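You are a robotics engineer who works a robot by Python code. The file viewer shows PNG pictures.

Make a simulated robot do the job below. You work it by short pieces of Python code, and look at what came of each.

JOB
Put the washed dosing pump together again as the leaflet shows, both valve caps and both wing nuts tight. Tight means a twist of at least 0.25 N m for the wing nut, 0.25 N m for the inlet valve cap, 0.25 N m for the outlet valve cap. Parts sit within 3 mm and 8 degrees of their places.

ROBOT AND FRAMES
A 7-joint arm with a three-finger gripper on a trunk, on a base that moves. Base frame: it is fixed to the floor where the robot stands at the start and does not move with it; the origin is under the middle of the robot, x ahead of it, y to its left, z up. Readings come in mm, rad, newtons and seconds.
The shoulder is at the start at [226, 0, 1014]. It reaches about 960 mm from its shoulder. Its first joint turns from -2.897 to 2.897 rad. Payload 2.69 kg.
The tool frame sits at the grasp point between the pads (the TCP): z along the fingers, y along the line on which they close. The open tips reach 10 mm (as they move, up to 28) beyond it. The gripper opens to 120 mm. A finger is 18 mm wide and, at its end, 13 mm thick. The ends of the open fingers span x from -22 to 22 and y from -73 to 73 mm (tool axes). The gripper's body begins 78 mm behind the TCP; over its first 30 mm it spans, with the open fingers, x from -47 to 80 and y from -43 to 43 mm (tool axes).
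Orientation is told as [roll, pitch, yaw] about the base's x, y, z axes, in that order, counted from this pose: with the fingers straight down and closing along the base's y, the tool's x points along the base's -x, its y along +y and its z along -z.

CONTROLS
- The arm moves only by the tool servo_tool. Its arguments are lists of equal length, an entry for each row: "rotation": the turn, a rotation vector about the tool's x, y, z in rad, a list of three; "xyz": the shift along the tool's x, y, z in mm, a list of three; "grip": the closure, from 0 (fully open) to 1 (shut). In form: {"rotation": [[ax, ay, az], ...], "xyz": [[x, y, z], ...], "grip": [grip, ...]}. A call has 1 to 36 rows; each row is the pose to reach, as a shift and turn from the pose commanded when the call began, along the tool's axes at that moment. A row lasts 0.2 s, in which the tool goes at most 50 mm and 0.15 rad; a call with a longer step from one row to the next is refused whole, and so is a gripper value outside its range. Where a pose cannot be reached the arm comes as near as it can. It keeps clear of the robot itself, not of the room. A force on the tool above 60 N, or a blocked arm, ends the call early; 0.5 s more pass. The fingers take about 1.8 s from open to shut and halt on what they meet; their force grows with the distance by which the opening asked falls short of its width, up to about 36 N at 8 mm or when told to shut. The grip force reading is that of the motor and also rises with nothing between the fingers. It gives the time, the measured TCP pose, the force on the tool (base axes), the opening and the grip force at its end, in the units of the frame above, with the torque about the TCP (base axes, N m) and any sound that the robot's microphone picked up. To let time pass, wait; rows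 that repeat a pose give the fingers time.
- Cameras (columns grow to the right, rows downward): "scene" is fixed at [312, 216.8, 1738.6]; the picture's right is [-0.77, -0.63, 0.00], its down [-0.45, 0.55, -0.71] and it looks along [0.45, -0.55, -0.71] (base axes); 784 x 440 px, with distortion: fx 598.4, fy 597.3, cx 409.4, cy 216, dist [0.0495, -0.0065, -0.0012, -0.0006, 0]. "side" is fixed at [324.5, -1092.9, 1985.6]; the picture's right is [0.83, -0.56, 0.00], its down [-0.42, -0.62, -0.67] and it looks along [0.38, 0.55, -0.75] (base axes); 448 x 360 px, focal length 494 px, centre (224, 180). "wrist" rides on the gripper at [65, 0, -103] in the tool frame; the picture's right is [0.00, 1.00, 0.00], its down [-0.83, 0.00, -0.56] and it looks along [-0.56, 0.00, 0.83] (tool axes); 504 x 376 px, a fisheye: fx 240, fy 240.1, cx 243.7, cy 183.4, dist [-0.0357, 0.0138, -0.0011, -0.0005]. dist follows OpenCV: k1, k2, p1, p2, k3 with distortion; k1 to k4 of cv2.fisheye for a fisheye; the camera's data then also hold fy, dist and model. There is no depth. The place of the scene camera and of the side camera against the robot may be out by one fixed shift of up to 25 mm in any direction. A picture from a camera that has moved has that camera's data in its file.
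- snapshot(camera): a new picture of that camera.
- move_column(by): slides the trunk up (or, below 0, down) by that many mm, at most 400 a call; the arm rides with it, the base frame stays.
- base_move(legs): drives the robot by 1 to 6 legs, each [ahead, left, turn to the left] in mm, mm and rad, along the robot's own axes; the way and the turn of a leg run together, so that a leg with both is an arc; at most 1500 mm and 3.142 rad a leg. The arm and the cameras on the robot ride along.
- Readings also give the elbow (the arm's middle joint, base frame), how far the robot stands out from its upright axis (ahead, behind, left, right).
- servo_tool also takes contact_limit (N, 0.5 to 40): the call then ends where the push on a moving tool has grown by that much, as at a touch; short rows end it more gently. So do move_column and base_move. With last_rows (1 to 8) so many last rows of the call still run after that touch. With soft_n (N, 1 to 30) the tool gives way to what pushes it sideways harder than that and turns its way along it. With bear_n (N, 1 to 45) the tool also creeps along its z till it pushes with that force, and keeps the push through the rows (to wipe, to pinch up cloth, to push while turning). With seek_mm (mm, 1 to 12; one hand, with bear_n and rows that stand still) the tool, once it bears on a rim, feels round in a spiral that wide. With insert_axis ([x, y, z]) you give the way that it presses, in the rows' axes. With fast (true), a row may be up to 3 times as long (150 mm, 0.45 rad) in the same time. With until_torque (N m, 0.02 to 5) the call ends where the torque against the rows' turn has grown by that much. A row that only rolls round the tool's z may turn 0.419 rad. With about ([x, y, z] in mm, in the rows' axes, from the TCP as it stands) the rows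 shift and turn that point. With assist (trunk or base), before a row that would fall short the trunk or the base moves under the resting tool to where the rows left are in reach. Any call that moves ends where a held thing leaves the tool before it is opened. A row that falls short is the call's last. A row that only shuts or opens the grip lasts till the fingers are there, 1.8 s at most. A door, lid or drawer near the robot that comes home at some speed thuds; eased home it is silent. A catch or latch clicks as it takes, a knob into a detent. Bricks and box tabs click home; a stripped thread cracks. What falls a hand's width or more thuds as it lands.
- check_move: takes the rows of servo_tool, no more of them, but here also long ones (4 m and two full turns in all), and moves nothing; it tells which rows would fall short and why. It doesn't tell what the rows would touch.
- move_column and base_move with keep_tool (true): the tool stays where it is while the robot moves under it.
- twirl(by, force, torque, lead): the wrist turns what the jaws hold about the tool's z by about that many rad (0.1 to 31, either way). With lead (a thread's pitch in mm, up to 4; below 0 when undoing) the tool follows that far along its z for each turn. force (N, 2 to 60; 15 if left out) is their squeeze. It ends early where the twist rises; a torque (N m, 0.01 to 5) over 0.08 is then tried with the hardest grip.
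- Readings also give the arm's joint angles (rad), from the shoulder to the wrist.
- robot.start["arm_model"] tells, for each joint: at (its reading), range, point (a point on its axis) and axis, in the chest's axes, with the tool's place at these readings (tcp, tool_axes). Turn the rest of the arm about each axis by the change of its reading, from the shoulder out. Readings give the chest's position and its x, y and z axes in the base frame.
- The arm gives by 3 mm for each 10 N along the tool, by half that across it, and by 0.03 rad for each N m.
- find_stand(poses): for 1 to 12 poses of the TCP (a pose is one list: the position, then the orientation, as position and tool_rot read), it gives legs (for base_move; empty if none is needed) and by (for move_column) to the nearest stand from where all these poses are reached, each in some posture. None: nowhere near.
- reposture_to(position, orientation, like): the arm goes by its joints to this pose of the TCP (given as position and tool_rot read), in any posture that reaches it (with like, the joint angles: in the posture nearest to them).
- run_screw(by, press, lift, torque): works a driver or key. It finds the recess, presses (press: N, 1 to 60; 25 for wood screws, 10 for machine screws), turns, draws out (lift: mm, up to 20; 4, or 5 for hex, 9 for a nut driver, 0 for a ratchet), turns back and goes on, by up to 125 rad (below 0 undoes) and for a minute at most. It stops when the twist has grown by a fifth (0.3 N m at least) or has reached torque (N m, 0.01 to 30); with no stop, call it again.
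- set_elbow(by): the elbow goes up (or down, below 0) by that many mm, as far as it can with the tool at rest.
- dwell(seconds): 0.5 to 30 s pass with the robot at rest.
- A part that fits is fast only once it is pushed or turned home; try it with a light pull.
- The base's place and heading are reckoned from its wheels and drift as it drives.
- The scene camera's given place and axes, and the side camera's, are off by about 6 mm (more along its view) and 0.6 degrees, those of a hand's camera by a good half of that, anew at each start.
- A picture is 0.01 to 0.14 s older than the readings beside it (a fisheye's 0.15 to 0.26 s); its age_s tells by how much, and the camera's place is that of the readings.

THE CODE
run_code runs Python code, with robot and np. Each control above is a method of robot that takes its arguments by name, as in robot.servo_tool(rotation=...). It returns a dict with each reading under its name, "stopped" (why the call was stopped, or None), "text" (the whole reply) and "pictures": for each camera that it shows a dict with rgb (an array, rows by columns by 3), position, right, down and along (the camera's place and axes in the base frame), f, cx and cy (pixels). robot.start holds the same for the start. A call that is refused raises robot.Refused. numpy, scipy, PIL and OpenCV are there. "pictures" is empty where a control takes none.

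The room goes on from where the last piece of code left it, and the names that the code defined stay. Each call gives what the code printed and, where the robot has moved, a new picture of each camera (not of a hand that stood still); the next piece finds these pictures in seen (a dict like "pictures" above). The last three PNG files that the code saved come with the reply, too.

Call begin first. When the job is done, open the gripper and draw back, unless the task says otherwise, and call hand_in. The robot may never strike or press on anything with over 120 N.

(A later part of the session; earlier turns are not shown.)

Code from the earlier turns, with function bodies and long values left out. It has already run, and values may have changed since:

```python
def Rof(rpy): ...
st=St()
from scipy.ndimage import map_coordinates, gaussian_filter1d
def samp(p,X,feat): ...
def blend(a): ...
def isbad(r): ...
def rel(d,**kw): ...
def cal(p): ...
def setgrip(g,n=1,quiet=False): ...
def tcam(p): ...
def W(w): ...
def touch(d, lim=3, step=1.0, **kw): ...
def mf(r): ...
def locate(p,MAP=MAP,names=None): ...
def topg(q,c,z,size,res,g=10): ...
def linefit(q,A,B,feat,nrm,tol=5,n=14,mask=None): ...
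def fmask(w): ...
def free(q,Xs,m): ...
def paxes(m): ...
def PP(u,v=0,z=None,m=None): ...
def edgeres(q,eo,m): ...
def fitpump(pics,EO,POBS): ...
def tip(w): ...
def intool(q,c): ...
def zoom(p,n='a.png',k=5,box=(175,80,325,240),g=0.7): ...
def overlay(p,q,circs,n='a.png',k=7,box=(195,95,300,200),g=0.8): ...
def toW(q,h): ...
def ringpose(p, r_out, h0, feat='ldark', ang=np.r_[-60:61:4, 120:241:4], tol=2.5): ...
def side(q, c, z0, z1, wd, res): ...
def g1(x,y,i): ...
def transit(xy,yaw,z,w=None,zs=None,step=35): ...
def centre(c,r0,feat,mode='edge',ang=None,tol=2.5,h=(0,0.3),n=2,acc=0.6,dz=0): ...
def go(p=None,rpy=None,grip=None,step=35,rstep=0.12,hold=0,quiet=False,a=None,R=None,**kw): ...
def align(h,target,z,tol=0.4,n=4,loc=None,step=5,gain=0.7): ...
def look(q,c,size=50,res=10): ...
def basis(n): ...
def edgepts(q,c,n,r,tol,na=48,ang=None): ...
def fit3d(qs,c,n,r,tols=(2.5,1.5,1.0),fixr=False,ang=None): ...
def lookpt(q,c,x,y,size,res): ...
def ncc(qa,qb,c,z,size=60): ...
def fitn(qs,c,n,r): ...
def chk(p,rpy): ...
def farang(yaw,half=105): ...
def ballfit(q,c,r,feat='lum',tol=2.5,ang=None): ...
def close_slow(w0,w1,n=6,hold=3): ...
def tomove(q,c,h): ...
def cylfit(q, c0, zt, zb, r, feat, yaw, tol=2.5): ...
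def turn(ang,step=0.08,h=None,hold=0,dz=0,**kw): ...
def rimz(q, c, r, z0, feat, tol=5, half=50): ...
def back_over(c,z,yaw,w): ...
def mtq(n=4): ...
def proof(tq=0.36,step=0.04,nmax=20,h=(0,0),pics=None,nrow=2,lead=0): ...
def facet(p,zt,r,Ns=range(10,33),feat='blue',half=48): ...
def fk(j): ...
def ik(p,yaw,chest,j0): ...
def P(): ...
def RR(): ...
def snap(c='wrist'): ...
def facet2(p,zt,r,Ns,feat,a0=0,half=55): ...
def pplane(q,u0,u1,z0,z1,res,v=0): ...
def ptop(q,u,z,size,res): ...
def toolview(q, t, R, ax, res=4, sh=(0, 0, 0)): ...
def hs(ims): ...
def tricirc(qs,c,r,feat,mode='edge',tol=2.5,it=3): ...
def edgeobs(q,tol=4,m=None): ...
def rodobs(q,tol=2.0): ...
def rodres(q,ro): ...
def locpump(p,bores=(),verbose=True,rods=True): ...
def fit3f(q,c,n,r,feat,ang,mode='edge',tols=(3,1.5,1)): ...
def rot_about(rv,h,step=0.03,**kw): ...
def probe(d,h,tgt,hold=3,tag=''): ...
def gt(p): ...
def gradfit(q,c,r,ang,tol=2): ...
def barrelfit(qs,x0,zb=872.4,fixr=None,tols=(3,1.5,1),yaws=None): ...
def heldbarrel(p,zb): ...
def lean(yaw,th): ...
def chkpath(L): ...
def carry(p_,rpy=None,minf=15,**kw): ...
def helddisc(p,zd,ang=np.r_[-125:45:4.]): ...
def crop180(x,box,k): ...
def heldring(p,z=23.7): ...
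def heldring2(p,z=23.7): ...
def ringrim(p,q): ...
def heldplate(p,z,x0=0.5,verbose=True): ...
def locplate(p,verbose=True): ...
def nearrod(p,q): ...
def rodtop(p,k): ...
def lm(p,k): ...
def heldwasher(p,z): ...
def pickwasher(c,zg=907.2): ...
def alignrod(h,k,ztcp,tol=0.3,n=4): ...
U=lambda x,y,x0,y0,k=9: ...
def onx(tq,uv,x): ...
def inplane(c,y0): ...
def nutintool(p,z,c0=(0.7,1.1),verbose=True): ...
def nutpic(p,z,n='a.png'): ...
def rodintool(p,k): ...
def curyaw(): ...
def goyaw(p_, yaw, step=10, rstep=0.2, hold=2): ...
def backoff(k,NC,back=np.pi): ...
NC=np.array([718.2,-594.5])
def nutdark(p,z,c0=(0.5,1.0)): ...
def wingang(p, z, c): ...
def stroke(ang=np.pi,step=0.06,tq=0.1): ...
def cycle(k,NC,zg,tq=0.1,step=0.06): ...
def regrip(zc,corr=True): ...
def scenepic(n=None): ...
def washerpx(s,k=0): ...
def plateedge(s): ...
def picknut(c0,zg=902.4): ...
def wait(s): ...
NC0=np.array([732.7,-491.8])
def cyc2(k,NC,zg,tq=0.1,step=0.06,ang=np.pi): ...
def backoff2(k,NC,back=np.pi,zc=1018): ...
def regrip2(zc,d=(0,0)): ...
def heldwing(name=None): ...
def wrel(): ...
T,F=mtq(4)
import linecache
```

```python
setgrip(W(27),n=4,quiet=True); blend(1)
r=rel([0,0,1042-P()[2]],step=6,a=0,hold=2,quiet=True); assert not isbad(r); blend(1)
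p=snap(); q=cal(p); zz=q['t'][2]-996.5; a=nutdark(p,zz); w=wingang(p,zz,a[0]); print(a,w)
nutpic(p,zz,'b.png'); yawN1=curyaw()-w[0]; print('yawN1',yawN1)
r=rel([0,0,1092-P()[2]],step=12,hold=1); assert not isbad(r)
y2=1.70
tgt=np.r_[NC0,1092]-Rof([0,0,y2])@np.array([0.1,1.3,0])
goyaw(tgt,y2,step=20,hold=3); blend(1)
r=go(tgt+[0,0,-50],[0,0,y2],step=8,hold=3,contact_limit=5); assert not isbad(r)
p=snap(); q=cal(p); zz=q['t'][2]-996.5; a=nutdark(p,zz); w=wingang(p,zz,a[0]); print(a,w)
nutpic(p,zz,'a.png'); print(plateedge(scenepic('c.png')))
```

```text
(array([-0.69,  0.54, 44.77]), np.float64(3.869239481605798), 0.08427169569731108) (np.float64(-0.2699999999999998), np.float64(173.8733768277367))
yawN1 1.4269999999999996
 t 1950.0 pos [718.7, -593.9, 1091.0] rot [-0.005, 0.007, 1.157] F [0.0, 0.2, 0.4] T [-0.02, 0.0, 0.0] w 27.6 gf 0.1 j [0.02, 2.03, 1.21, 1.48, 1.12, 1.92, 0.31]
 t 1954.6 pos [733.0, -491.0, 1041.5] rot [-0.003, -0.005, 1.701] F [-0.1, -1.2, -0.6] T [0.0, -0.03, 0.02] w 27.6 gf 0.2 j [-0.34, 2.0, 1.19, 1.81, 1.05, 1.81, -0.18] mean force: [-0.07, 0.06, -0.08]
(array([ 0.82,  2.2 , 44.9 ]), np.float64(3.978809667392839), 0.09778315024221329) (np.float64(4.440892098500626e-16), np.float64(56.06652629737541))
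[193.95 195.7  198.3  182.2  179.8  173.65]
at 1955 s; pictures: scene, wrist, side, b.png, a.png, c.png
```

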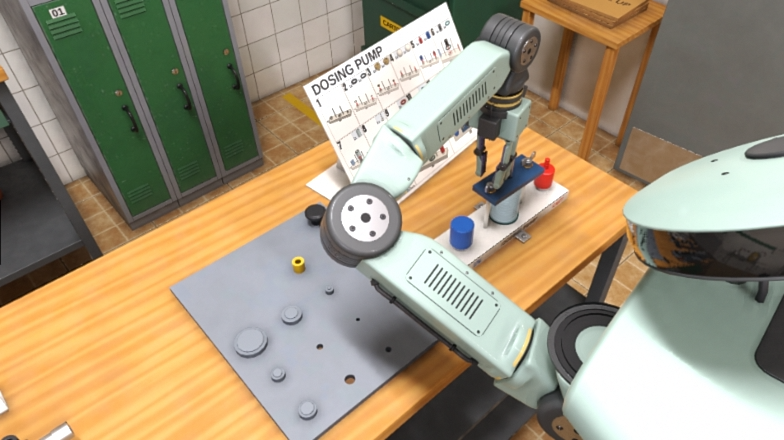

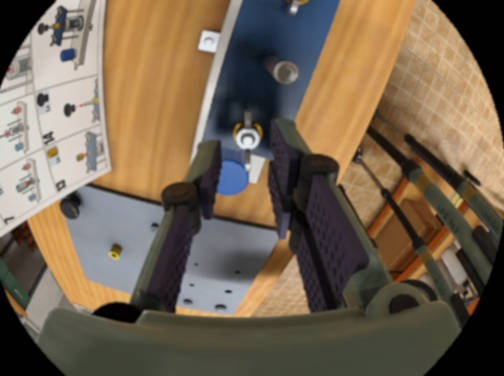

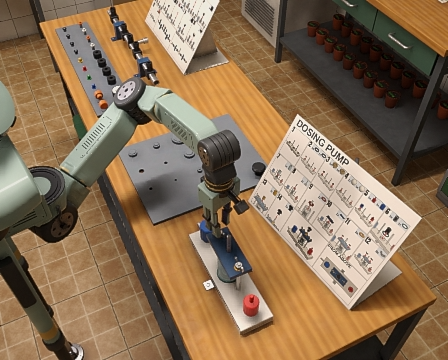

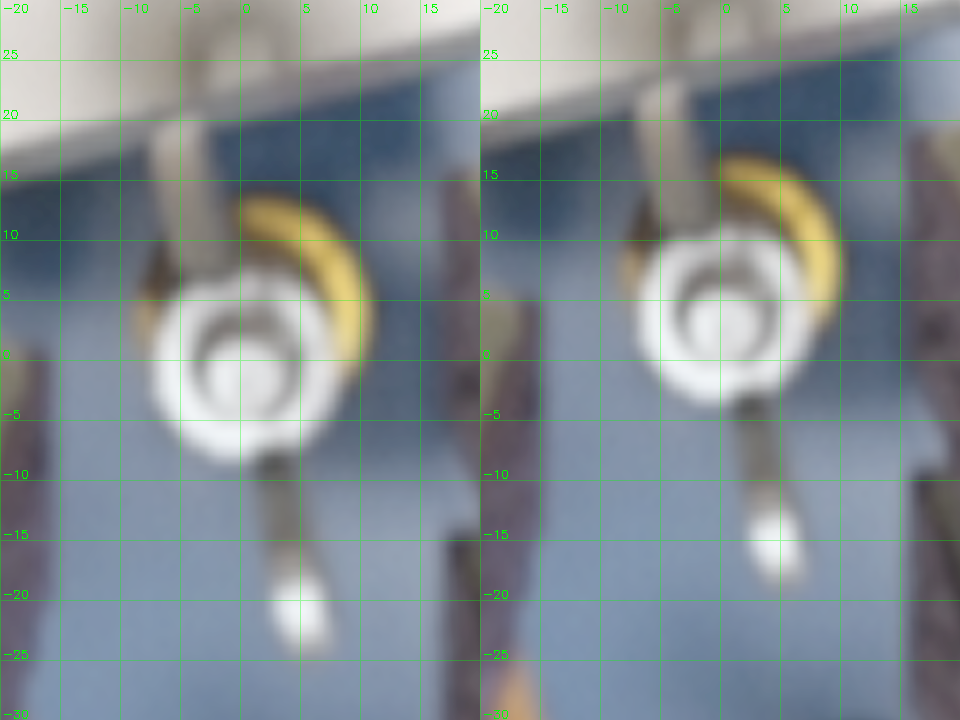

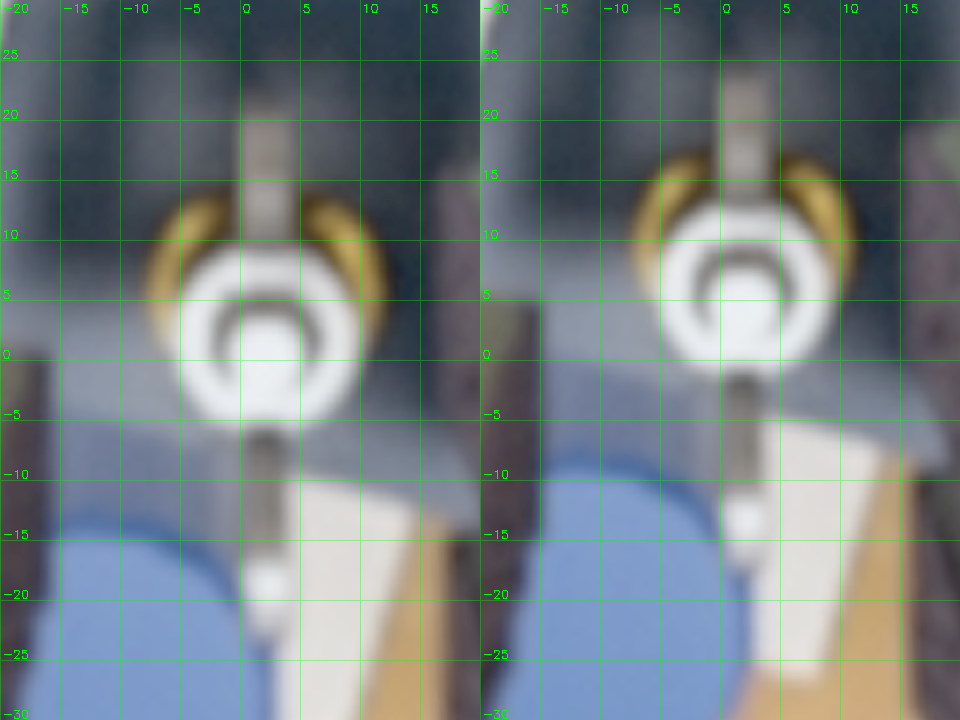

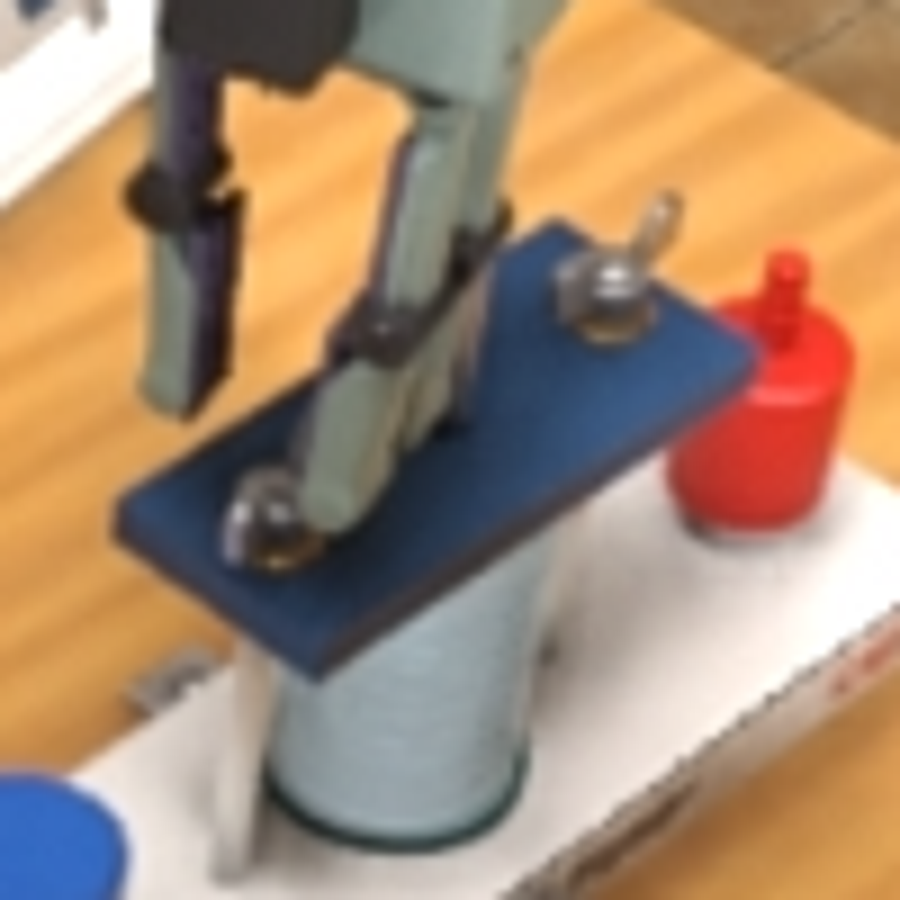

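```python
r=go(st.cp,[0,0,curyaw()-0.12],a=0,hold=2,quiet=True)
regrip2(1016.9,(0.7,0.9))
for i in range(30):
    tz=st.last['wrist_torque'][2]
    r=turn(0.03 if tz<0.4 else 0.015,step=0.0075,h=(0.3,1.3),hold=3)
    print('  yaw',round(curyaw(),3),'Tz',r['wrist_torque'][2],r['stopped'],r.get('sound'))
    if isbad(r) or r['wrist_torque'][2]>0.60 or r.get('sound'): break
T,F=mtq(4); print('static',T.round(2),F.round(1))
p=heldwing('b.png')
```

```text
t 1959.3 pos [734.4, -491.0, 1016.7] rot [-0.003, -0.003, 1.577] F [0.0, -0.3, -0.5] T [0.02, -0.03, -0.04] w 14.1 gf 36.1 j [-0.33, 1.95, 1.21, 1.86, 1.1, 1.78, -0.08] mean force: [0.82, -0.1, -0.03]
 t 1960.8 pos [734.5, -490.9, 1016.7] rot [-0.002, -0.001, 1.552] F [-0.7, 1.0, -0.2] T [0.03, -0.07, -0.03] w 14.1 gf 36.1 j [-0.33, 1.95, 1.21, 1.86, 1.1, 1.79, -0.05] mean force: [-0.14, 0.0, -0.1]
  yaw 1.552 Tz -0.03 None None
 t 1962.3 pos [734.5, -491.2, 1016.7] rot [0.0, -0.006, 1.519] F [1.2, -0.5, -0.9] T [0.01, -0.03, -0.02] w 14.1 gf 36.5 j [-0.33, 1.94, 1.21, 1.85, 1.1, 1.8, -0.02] mean force: [0.33, -1.14, 0.05]
  yaw 1.519 Tz -0.02 None None
 t 1963.8 pos [734.5, -491.3, 1016.7] rot [-0.001, -0.006, 1.495] F [-0.2, -0.1, 0.1] T [0.02, -0.08, 0.12] w 13.9 gf 36.4 j [-0.33, 1.94, 1.2, 1.85, 1.1, 1.8, 0.0] mean force: [0.71, 0.78, 0.01]
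  yaw 1.495 Tz 0.12 None None
 t 1965.3 pos [734.5, -491.3, 1016.7] rot [0.0, -0.005, 1.464] F [-1.8, 2.4, 1.1] T [0.0, -0.11, 0.16] w 13.9 gf 36.5 j [-0.32, 1.93, 1.2, 1.85, 1.11, 1.8, 0.03] mean force: [-1.54, 2.46, -0.4]
  yaw 1.464 Tz 0.16 None None
 t 1966.8 pos [734.5, -491.4, 1016.7] rot [0.0, -0.005, 1.436] F [-2.5, 3.0, 0.3] T [0.0, 0.01, 0.2] w 14.4 gf 36.0 j [-0.32, 1.93, 1.2, 1.85, 1.11, 1.81, 0.05] mean force: [-1.88, 2.91, 0.11]
  yaw 1.436 Tz 0.2 None None
 t 1968.3 pos [734.4, -491.4, 1016.7] rot [-0.002, -0.005, 1.407] F [-1.1, -0.3, 0.4] T [0.01, -0.05, 0.5] w 14.4 gf 35.8 j [-0.32, 1.93, 1.2, 1.85, 1.11, 1.81, 0.08] mean force: [-0.65, 0.16, 0.0]
  yaw 1.407 Tz 0.5 None None
 t 1969.4 pos [734.3, -491.4, 1016.7] rot [-0.005, -0.005, 1.4] F [-2.4, 2.7, 1.3] T [-0.03, -0.03, 0.57] w 14.4 gf 35.9 j [-0.32, 1.93, 1.2, 1.86, 1.12, 1.81, 0.09] mean force: [-2.29, 1.44, -0.04]
  yaw 1.4 Tz 0.57 None None
 t 1970.5 pos [734.2, -491.4, 1016.8] rot [-0.002, -0.003, 1.386] F [-2.4, 2.1, -0.4] T [0.01, -0.02, 0.68] w 15.0 gf 36.5 j [-0.32, 1.92, 1.19, 1.86, 1.12, 1.81, 0.1] mean force: [-2.67, 1.68, -0.08]
  yaw 1.386 Tz 0.68 None None
static [ 0.02 -0.07  0.64] [-3.1  2.4 -0.2]
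at 1973 s; pictures: scene, wrist, side, b.png
```

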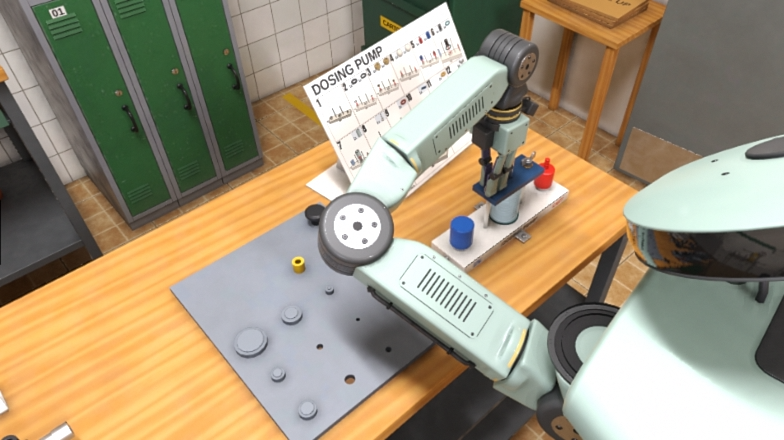

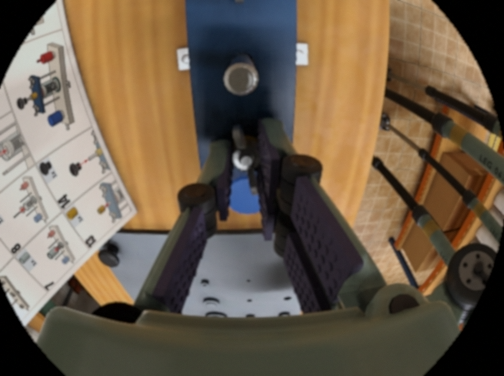

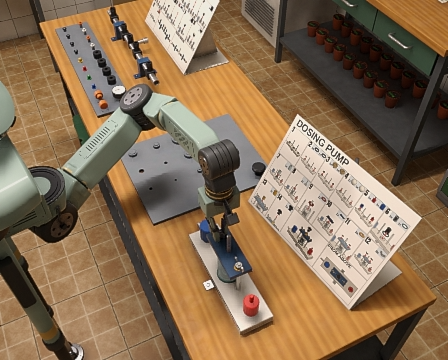

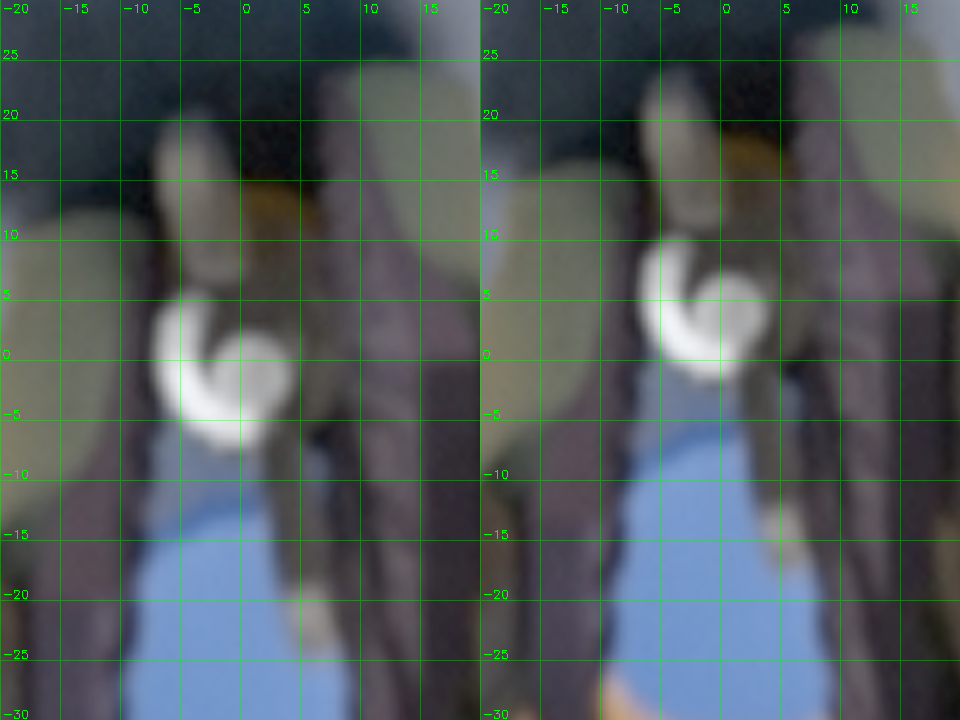

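```python
w2=1.66; tot2=28.02   # wing yaw and count of nut 2
for i in range(5):
    r=turn(-0.2,step=0.015,h=(0.3,1.3))
    print('  yaw',round(curyaw(),3),'Tz',r['wrist_torque'][2],r['stopped'],r.get('sound'))
    assert not isbad(r)
for i in range(2):
    r=turn(-0.85,step=0.05,h=(0.3,1.3),bear_n=1.5); assert not isbad(r)
p=heldwing('b.png'); print(curyaw(),plateedge(scenepic('c.png')))
```

```text
t 1975.6 pos [734.6, -491.0, 1016.7] rot [0.003, -0.009, 1.558] F [1.1, 4.2, 0.2] T [0.13, -0.12, -0.23] w 14.4 gf 35.9 j [-0.32, 1.94, 1.21, 1.85, 1.1, 1.8, -0.06]
  yaw 1.558 Tz -0.23 None None
 t 1978.6 pos [734.0, -491.2, 1016.7] rot [-0.003, -0.009, 1.764] F [0.8, 0.8, 0.2] T [0.02, 0.0, -0.16] w 14.4 gf 35.7 j [-0.34, 1.98, 1.23, 1.85, 1.08, 1.77, -0.25]
  yaw 1.764 Tz -0.16 None None
 t 1981.6 pos [734.0, -491.1, 1016.6] rot [-0.002, 0.0, 1.961] F [-0.4, -0.6, 0.2] T [0.03, 0.01, -0.12] w 14.0 gf 35.6 j [-0.35, 2.0, 1.25, 1.86, 1.06, 1.73, -0.43]
  yaw 1.961 Tz -0.12 None None
 t 1984.9 pos [733.8, -490.9, 1016.6] rot [-0.003, 0.002, 2.16] F [0.0, 0.6, -0.2] T [0.01, 0.0, -0.24] w 14.3 gf 36.2 j [-0.35, 1.98, 1.23, 1.86, 1.08, 1.76, -0.65]
  yaw 2.16 Tz -0.24 None None
 t 1987.9 pos [733.8, -490.8, 1016.6] rot [-0.004, -0.001, 2.356] F [2.4, -1.9, 0.6] T [0.02, 0.0, -0.25] w 14.3 gf 35.7 j [-0.36, 2.01, 1.25, 1.86, 1.05, 1.73, -0.83]
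  yaw 2.356 Tz -0.25 None None
 t 1991.6 pos [733.0, -490.8, 1016.2] rot [-0.002, 0.003, -3.076] F [4.9, -0.4, 2.5] T [0.01, 0.05, -0.21] w 14.3 gf 35.7 j [-0.41, 2.17, 1.35, 1.86, 0.94, 1.59, -1.58]
 t 1995.4 pos [731.9, -490.7, 1017.1] rot [0.002, 0.002, -2.225] F [2.3, 0.8, 3.5] T [-0.05, 0.01, -0.17] w 14.3 gf 36.0 j [-0.41, 2.18, 1.35, 1.86, 0.93, 1.58, -2.44]
4.058185307179587 [193.5  195.4  197.9  178.85 177.15 171.  ]
at 1995 s; pictures: scene, wrist, side, b.png, c.png
```

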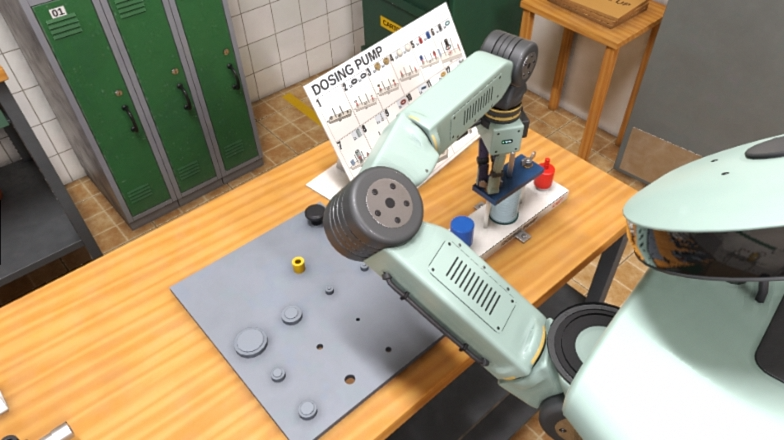

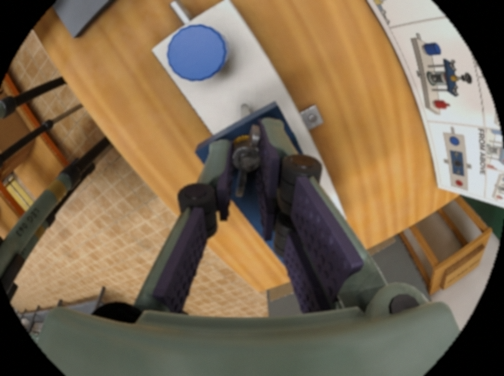

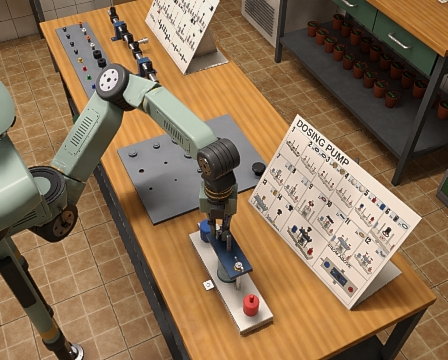

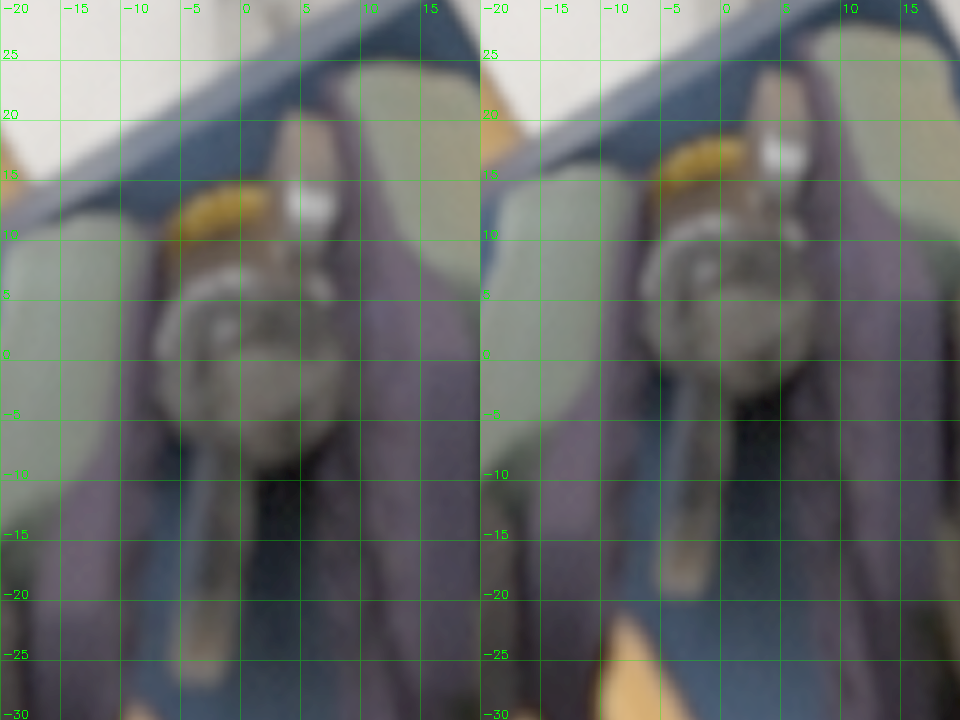

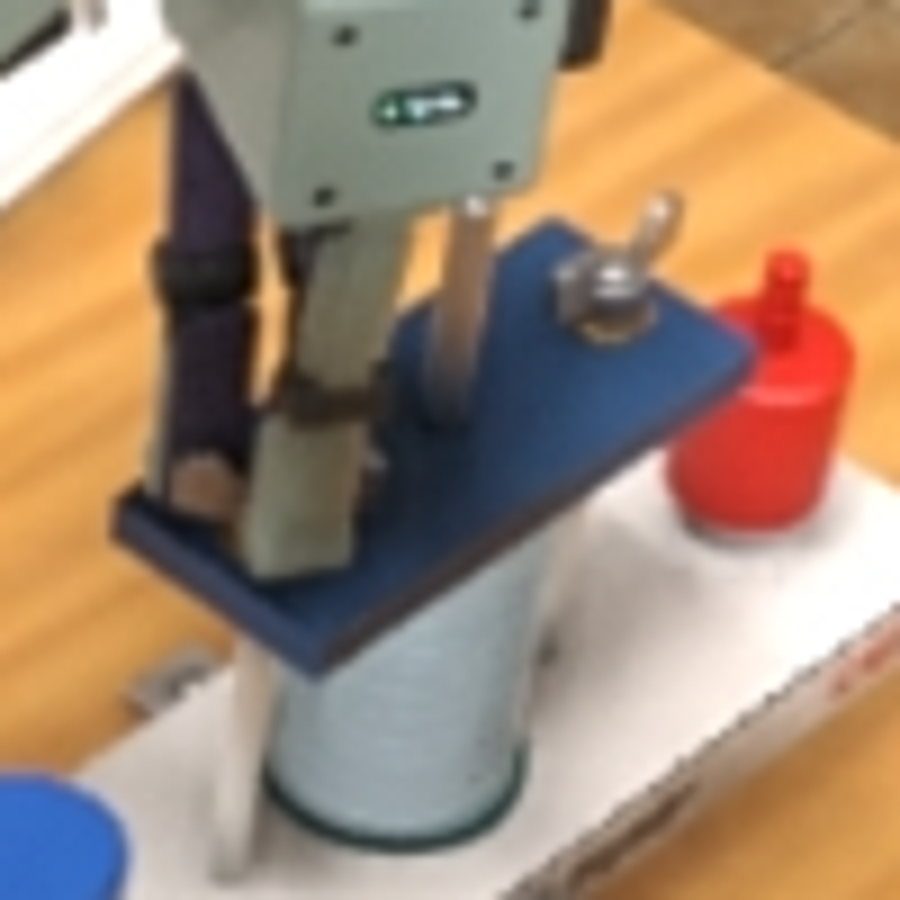

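```python
w2=curyaw()-0.22; tot2=28.02-(w2-1.66)
backoff2(0,NC0,back=-np.pi-0.22)
p=snap(); q=cal(p); zz=q['t'][2]-996.8; a=nutdark(p,zz); w=wingang(p,zz,a[0]); print(a,w)
nutpic(p,zz,'a.png')
d=np.clip([a[0][0]-0.1,a[0][1]-1.3],-1.5,1.5) if abs(a[1]-3.8)<0.5 else (0,0)
regrip2(1017.0,d)
y0=curyaw()
for i in range(3):
    r=turn(-1.1,step=0.06,h=(0.3,1.3),bear_n=1.5); assert not isbad(r)
p=heldwing('b.png'); print(y0,curyaw(),plateedge(scenepic('c.png')))
```

```text
t 2004.3 pos [733.1, -491.3, 1040.5] rot [-0.001, -0.004, 0.694] F [0.3, -0.1, 0.2] T [-0.04, 0.0, 0.0] w 25.2 gf 0.0 j [-0.3, 1.93, 1.14, 1.81, 1.11, 1.87, 0.79] mean force: [0.3, 0.14, -0.25]
 t 2005.2 pos [732.8, -493.0, 1042.6] rot [0.003, 0.005, 0.694] F [0.0, 0.4, 0.5] T [0.01, 0.01, 0.0] w 25.2 gf 0.0 j [-0.3, 1.92, 1.14, 1.8, 1.1, 1.87, 0.79] mean force: [0.15, 0.21, -0.02]
(array([-0.76,  2.  , 45.1 ]), np.float64(1.063835194388362), 0.10334938113152248) (np.float64(0.010000000000000453), np.float64(65.57679607430782))
 t 2009.5 pos [732.3, -493.2, 1017.2] rot [0.002, 0.004, 0.696] F [-0.9, 1.9, 0.2] T [-0.01, 0.04, 0.03] w 14.5 gf 33.0 j [-0.3, 1.89, 1.17, 1.85, 1.13, 1.84, 0.78] mean force: [-1.11, 1.0, -0.02]
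 t 2013.7 pos [733.8, -491.8, 1018.0] rot [0.007, 0.0, 1.793] F [0.6, -0.6, 1.6] T [-0.01, 0.03, -0.14] w 14.1 gf 31.1 j [-0.38, 2.07, 1.28, 1.85, 1.0, 1.67, -0.23]
 t 2017.9 pos [733.5, -491.2, 1018.0] rot [0.002, 0.001, 2.9] F [4.6, -0.1, 0.3] T [-0.01, 0.05, -0.07] w 14.1 gf 31.1 j [-0.42, 2.18, 1.35, 1.85, 0.93, 1.58, -1.27]
 t 2022.0 pos [732.6, -491.6, 1016.8] rot [-0.002, 0.002, -2.286] F [4.8, 2.9, 3.5] T [0.04, -0.06, -0.02] w 14.1 gf 30.7 j [-0.41, 2.18, 1.35, 1.85, 0.93, 1.59, -2.37]
0.696 3.9971853071795866 [193.35 195.1  197.6  177.55 176.85 169.4 ]
at 2022 s; pictures: scene, wrist, side, a.png, b.png, c.png
```

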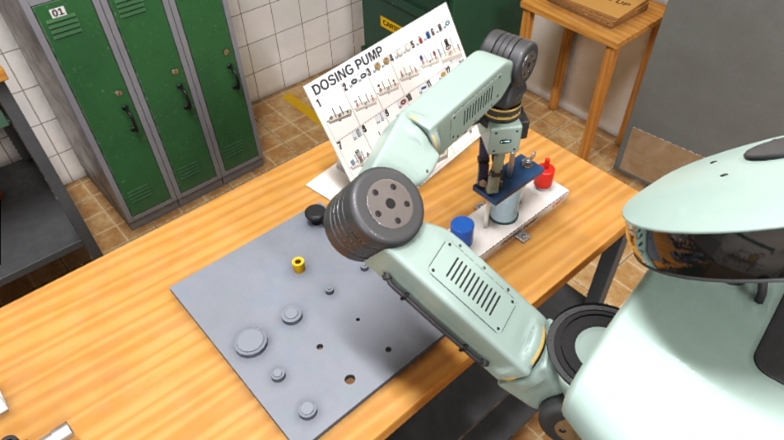

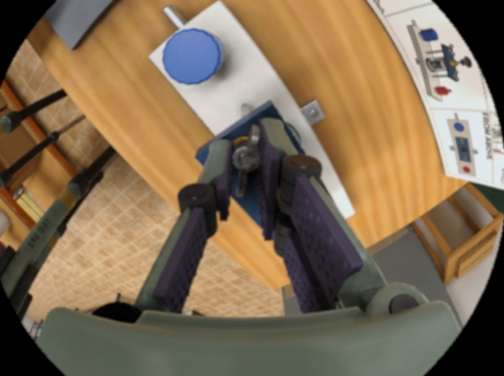

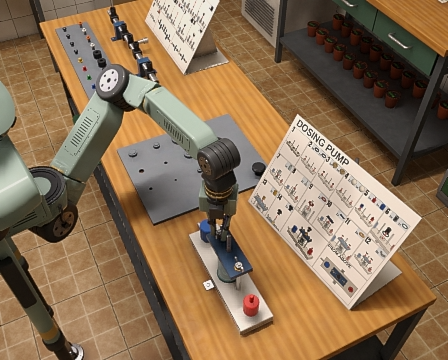

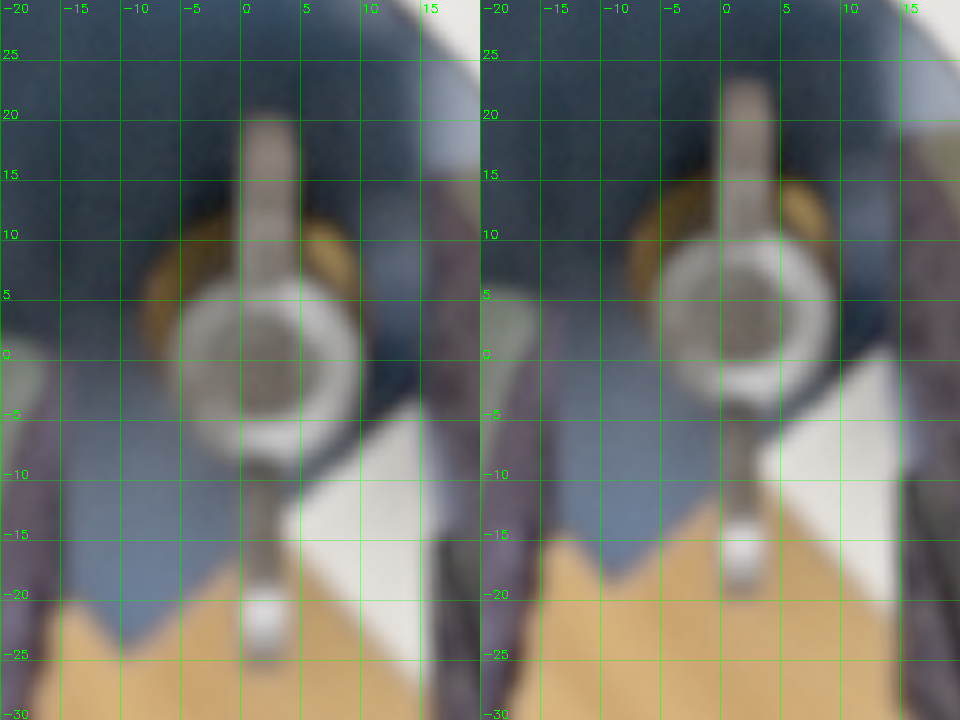

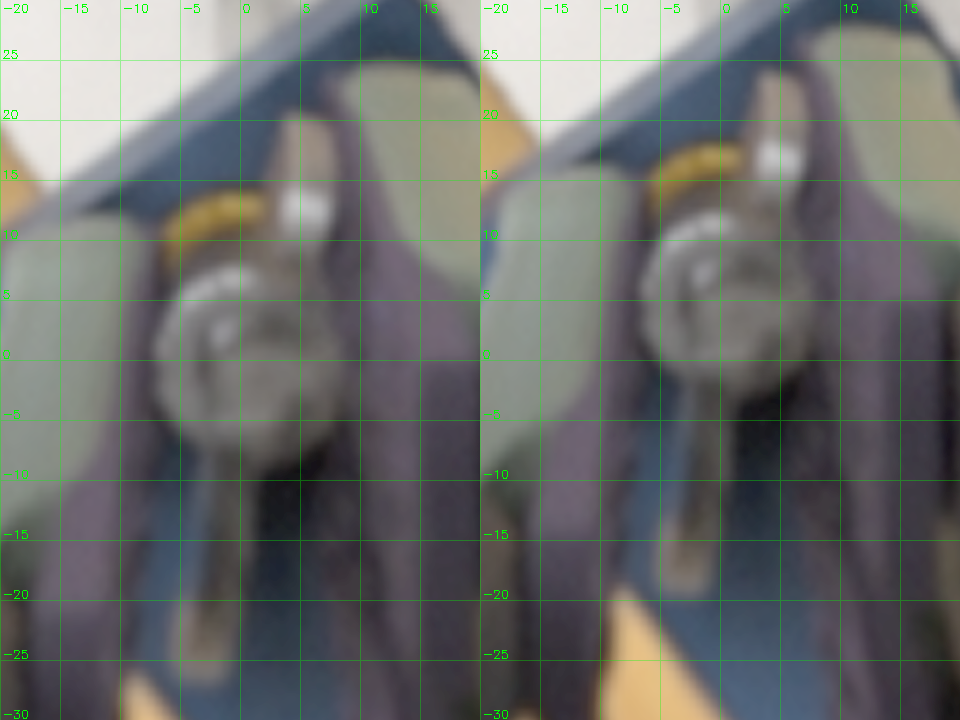

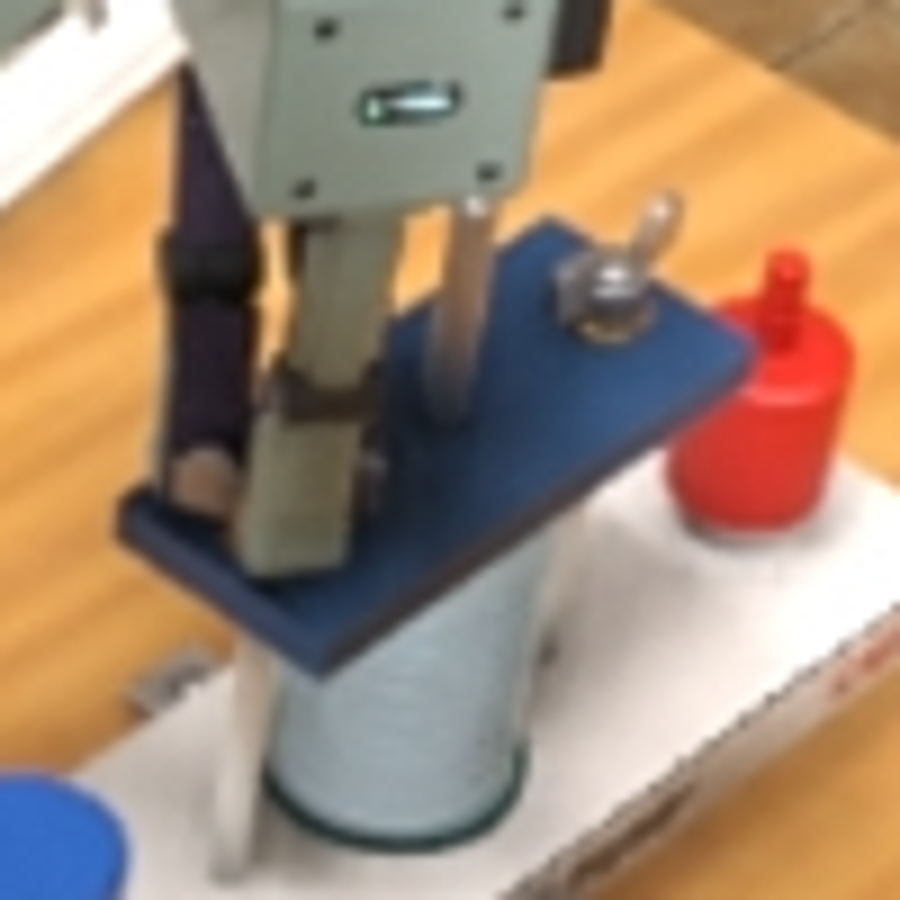

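```python
w2=curyaw()-0.21; tot2-=w2-y0; print(tot2,w2)
def hop(NCx,y2):
    setgrip(W(27),n=4,quiet=True); blend(1)
    r=rel([0,0,1092-P()[2]],step=8,hold=1,quiet=True); assert not isbad(r); blend(1)
    tgt=np.r_[NCx,1092]-Rof([0,0,y2])@np.array([0.1,1.3,0])
    goyaw(np.r_[P()[:2],1092],y2,step=20,hold=1)
    r=go(tgt,[0,0,y2],step=20,hold=3,quiet=True); assert not isbad(r); blend(1)
    r=go(tgt+[0,0,-50],[0,0,y2],step=8,hold=3,contact_limit=5); assert not isbad(r)
    p=snap(); q=cal(p); zz=q['t'][2]-996.7; a=nutdark(p,zz); w=wingang(p,zz,a[0]); print(a,w)
    nutpic(p,zz,'a.png'); print(plateedge(scenepic('c.png')))
    return np.clip([a[0][0]-0.1,a[0][1]-1.3],-1.5,1.5) if abs(a[1]-3.8)<0.5 else np.zeros(2)
d=hop(NC,1.427)
regrip2(1016.9,d)
for i in range(10):
    r=turn(0.15,step=0.012,h=(0.3,1.3),until_torque=0.35)
    print('  yaw',round(curyaw(),3),'Tz',r['wrist_torque'][2],r['stopped'],r.get('sound'))
    if isbad(r) or r['wrist_torque'][2]>0.45: break
p=heldwing('b.png')
```

```text
22.750629385640828 3.7871853071795867
 t 2035.4 pos [718.8, -594.1, 1042.0] rot [0.001, -0.001, 1.429] F [0.7, 0.8, -0.1] T [0.01, -0.02, 0.0] w 27.1 gf 0.1 j [0.0, 1.96, 1.25, 1.58, 1.16, 1.86, 0.01] mean force: [0.09, -0.17, -0.24]
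(array([-0.71,  1.64, 45.26]), np.float64(3.923083168366596), 0.10161823196771236) (np.float64(4.440892098500626e-16), np.float64(118.18572024624638))
[193.5  195.35 197.55 181.45 177.45 173.4 ]
 t 2039.7 pos [719.2, -594.3, 1014.5] rot [0.006, -0.001, 1.426] F [-3.3, 1.0, -0.4] T [0.01, 0.03, -0.06] w 14.5 gf 31.9 j [-0.01, 1.92, 1.28, 1.64, 1.18, 1.82, -0.0] mean force: [-2.59, 0.07, -0.2]
 t 2042.9 pos [719.1, -594.4, 1014.6] rot [0.004, 0.006, 1.279] F [-3.7, -3.3, 0.1] T [-0.07, 0.15, 0.08] w 14.5 gf 32.7 j [-0.01, 1.91, 1.26, 1.64, 1.2, 1.83, 0.13]
  yaw 1.279 Tz 0.08 None None
 t 2045.5 pos [719.1, -594.5, 1014.6] rot [0.005, 0.005, 1.184] F [-0.5, -1.1, -0.2] T [-0.03, -0.04, 0.16] w 14.5 gf 31.5 j [-0.01, 1.9, 1.26, 1.64, 1.2, 1.84, 0.22] stopped in row 10: the torque grew by the amount asked; the commanded pose is now the measured one
  yaw 1.184 Tz 0.16 stopped in row 10: the torque grew by the amount asked; the commanded pose is now the measured one None
at 2046 s; pictures: scene, wrist, side, a.png, c.png, b.png
```

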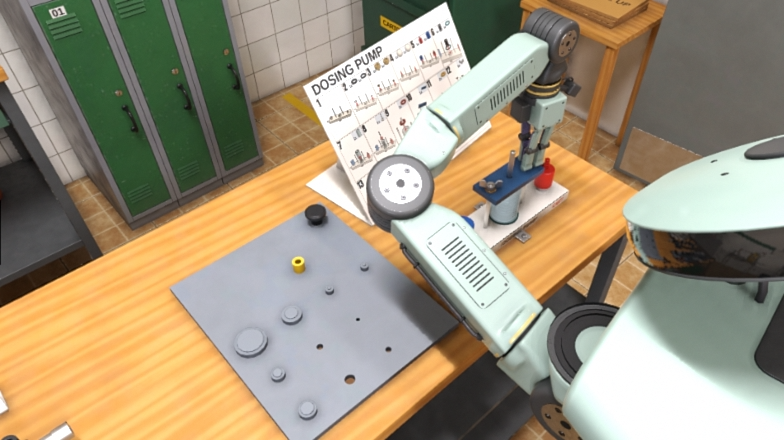

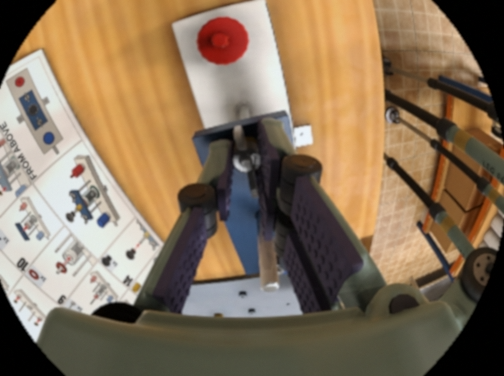

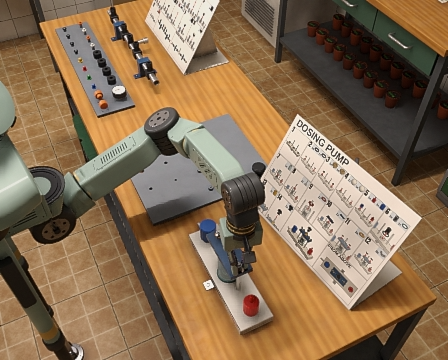

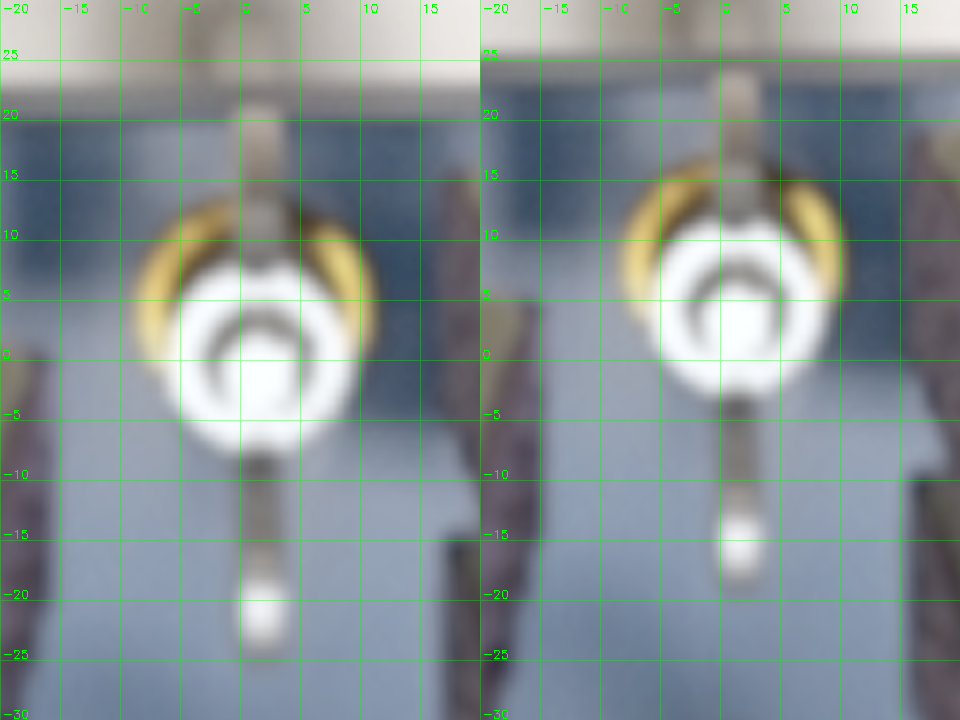

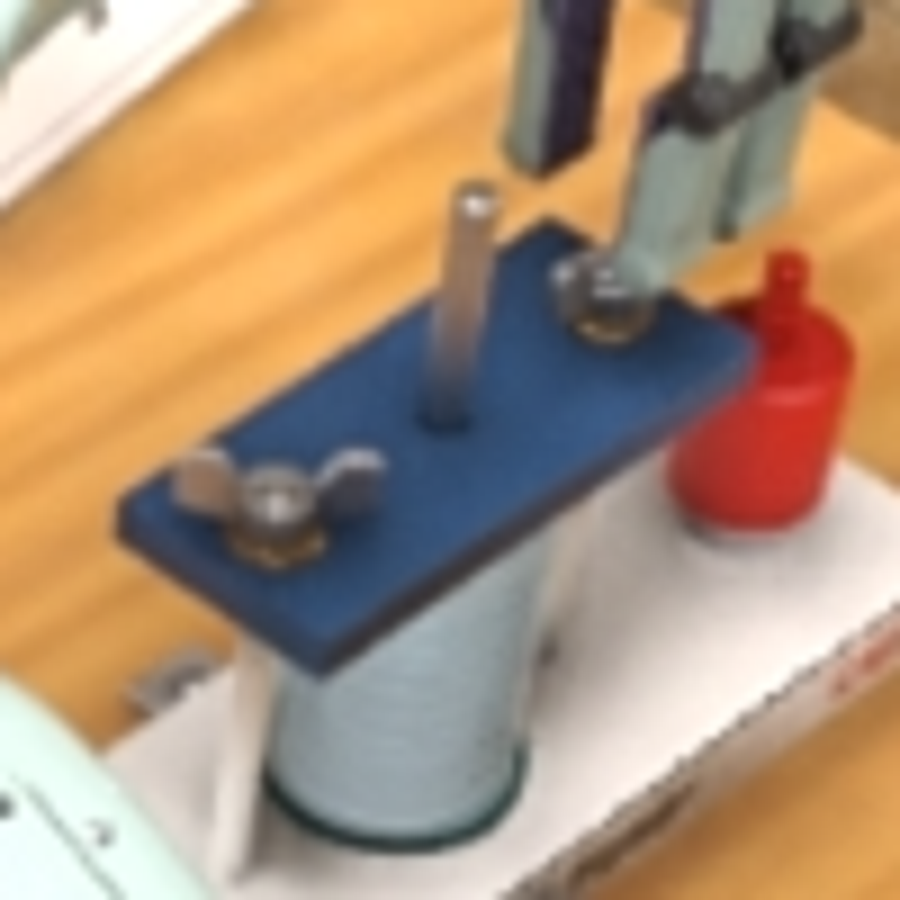

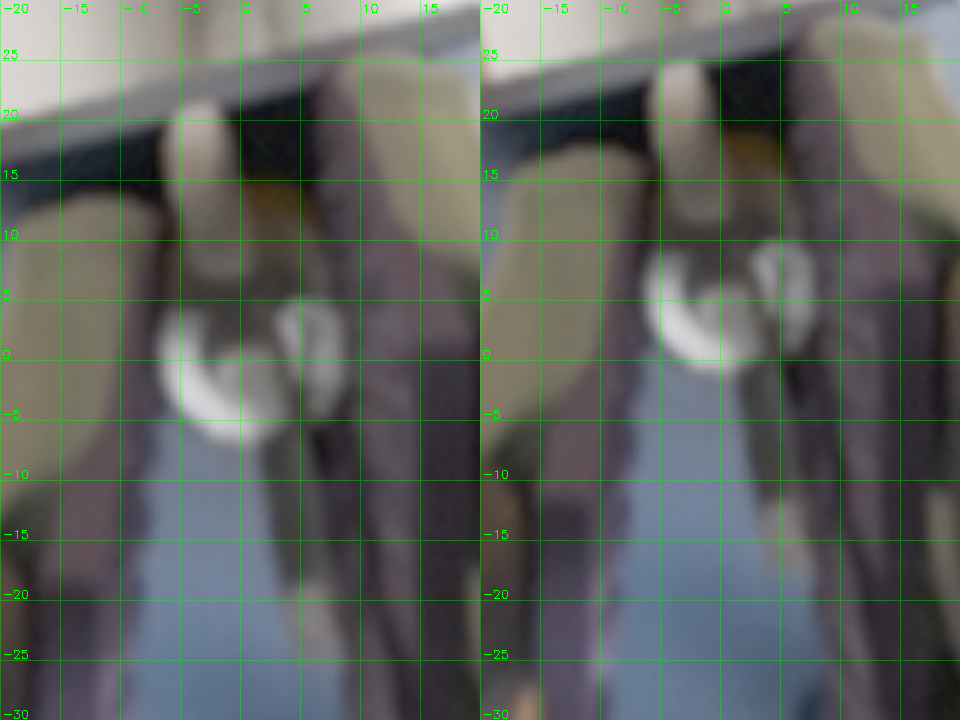

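```python
for i in range(3):
    r=turn(-0.85,step=0.04,h=(0.3,1.3),bear_n=1.5); assert not isbad(r)
print(curyaw(),plateedge(scenepic()))
for i in range(12):
    y=curyaw()
    r=turn(0.6 if y>1.95 else 0.25,step=0.04 if y>1.95 else 0.015,h=(0.3,1.3),bear_n=2,until_torque=0.3)
    print('  yaw',round(curyaw(),3),'Tz',r['wrist_torque'][2],r['stopped'],r.get('sound'))
    if isbad(r) or r['wrist_torque'][2]>0.45 or curyaw()<0.3: break
p=heldwing('b.png'); print(plateedge(scenepic('c.png')))
```

```text
t 2050.3 pos [718.9, -593.8, 1014.7] rot [0.006, -0.001, 2.031] F [0.0, -1.1, 3.3] T [0.01, 0.08, -0.06] w 14.2 gf 30.9 j [-0.04, 2.0, 1.34, 1.64, 1.12, 1.74, -0.58]
 t 2055.0 pos [716.4, -593.9, 1015.3] rot [0.009, -0.005, 2.875] F [1.3, -2.3, 1.5] T [-0.05, -0.02, -0.07] w 14.2 gf 31.5 j [-0.07, 2.12, 1.44, 1.64, 1.01, 1.63, -1.36]
 t 2059.8 pos [717.7, -593.9, 1014.5] rot [0.003, -0.008, -2.554] F [1.0, -3.3, 0.9] T [-0.1, -0.13, -0.06] w 14.2 gf 31.6 j [-0.07, 2.18, 1.5, 1.64, 0.95, 1.58, -2.19]
3.729185307179587 [193.6  195.65 197.7  181.5  177.55 173.55]
 t 2063.1 pos [718.2, -593.6, 1014.3] rot [0.008, -0.009, -3.143] F [1.3, -2.6, 3.4] T [0.05, 0.0, 0.07] w 14.2 gf 31.3 j [-0.06, 2.09, 1.42, 1.64, 1.03, 1.66, -1.64]
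  yaw 3.14 Tz 0.07 None None
 t 2066.5 pos [717.9, -592.3, 1015.3] rot [0.01, -0.005, 2.537] F [0.4, -1.2, 2.9] T [-0.02, 0.0, 0.08] w 14.2 gf 31.3 j [-0.04, 2.01, 1.36, 1.64, 1.1, 1.73, -1.08]
  yaw 2.537 Tz 0.08 None None
 t 2069.9 pos [718.2, -592.5, 1015.2] rot [0.006, 0.001, 1.935] F [-0.7, -0.3, 2.2] T [-0.04, -0.06, 0.04] w 14.2 gf 31.6 j [-0.03, 1.94, 1.3, 1.64, 1.16, 1.79, -0.51]
  yaw 1.935 Tz 0.04 None None
 t 2073.6 pos [718.4, -592.7, 1015.2] rot [0.008, 0.005, 1.682] F [-0.4, -0.4, 0.5] T [0.02, -0.08, 0.09] w 14.2 gf 31.2 j [-0.02, 1.92, 1.27, 1.64, 1.18, 1.82, -0.26]
  yaw 1.682 Tz 0.09 None None
 t 2077.3 pos [719.3, -594.2, 1015.5] rot [0.012, 0.004, 1.435] F [0.2, -0.6, 3.3] T [-0.04, -0.08, 0.06] w 14.2 gf 30.9 j [-0.01, 1.89, 1.25, 1.63, 1.2, 1.84, -0.02]
  yaw 1.435 Tz 0.06 None None
 t 2081.1 pos [719.2, -594.4, 1015.5] rot [0.006, 0.008, 1.19] F [0.0, 0.2, 2.0] T [-0.03, -0.06, 0.32] w 14.3 gf 31.3 j [0.0, 1.87, 1.23, 1.64, 1.23, 1.87, 0.21]
  yaw 1.19 Tz 0.32 None None
 t 2082.6 pos [717.4, -593.7, 1015.7] rot [-0.001, 0.003, 1.161] F [-0.3, -0.9, 0.8] T [0.0, -0.05, 0.29] w 14.8 gf 33.1 j [0.0, 1.87, 1.23, 1.64, 1.23, 1.87, 0.24] stopped in row 4: the torque grew by the amount asked; the commanded pose is now the measured one
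  yaw 1.161 Tz 0.29 stopped in row 4: the torque grew by the amount asked; the commanded pose is now the measured one None
[193.45 195.25 197.45 181.4  177.4  173.4 ]
at 2083 s; pictures: scene, wrist, side, b.png, c.png
```

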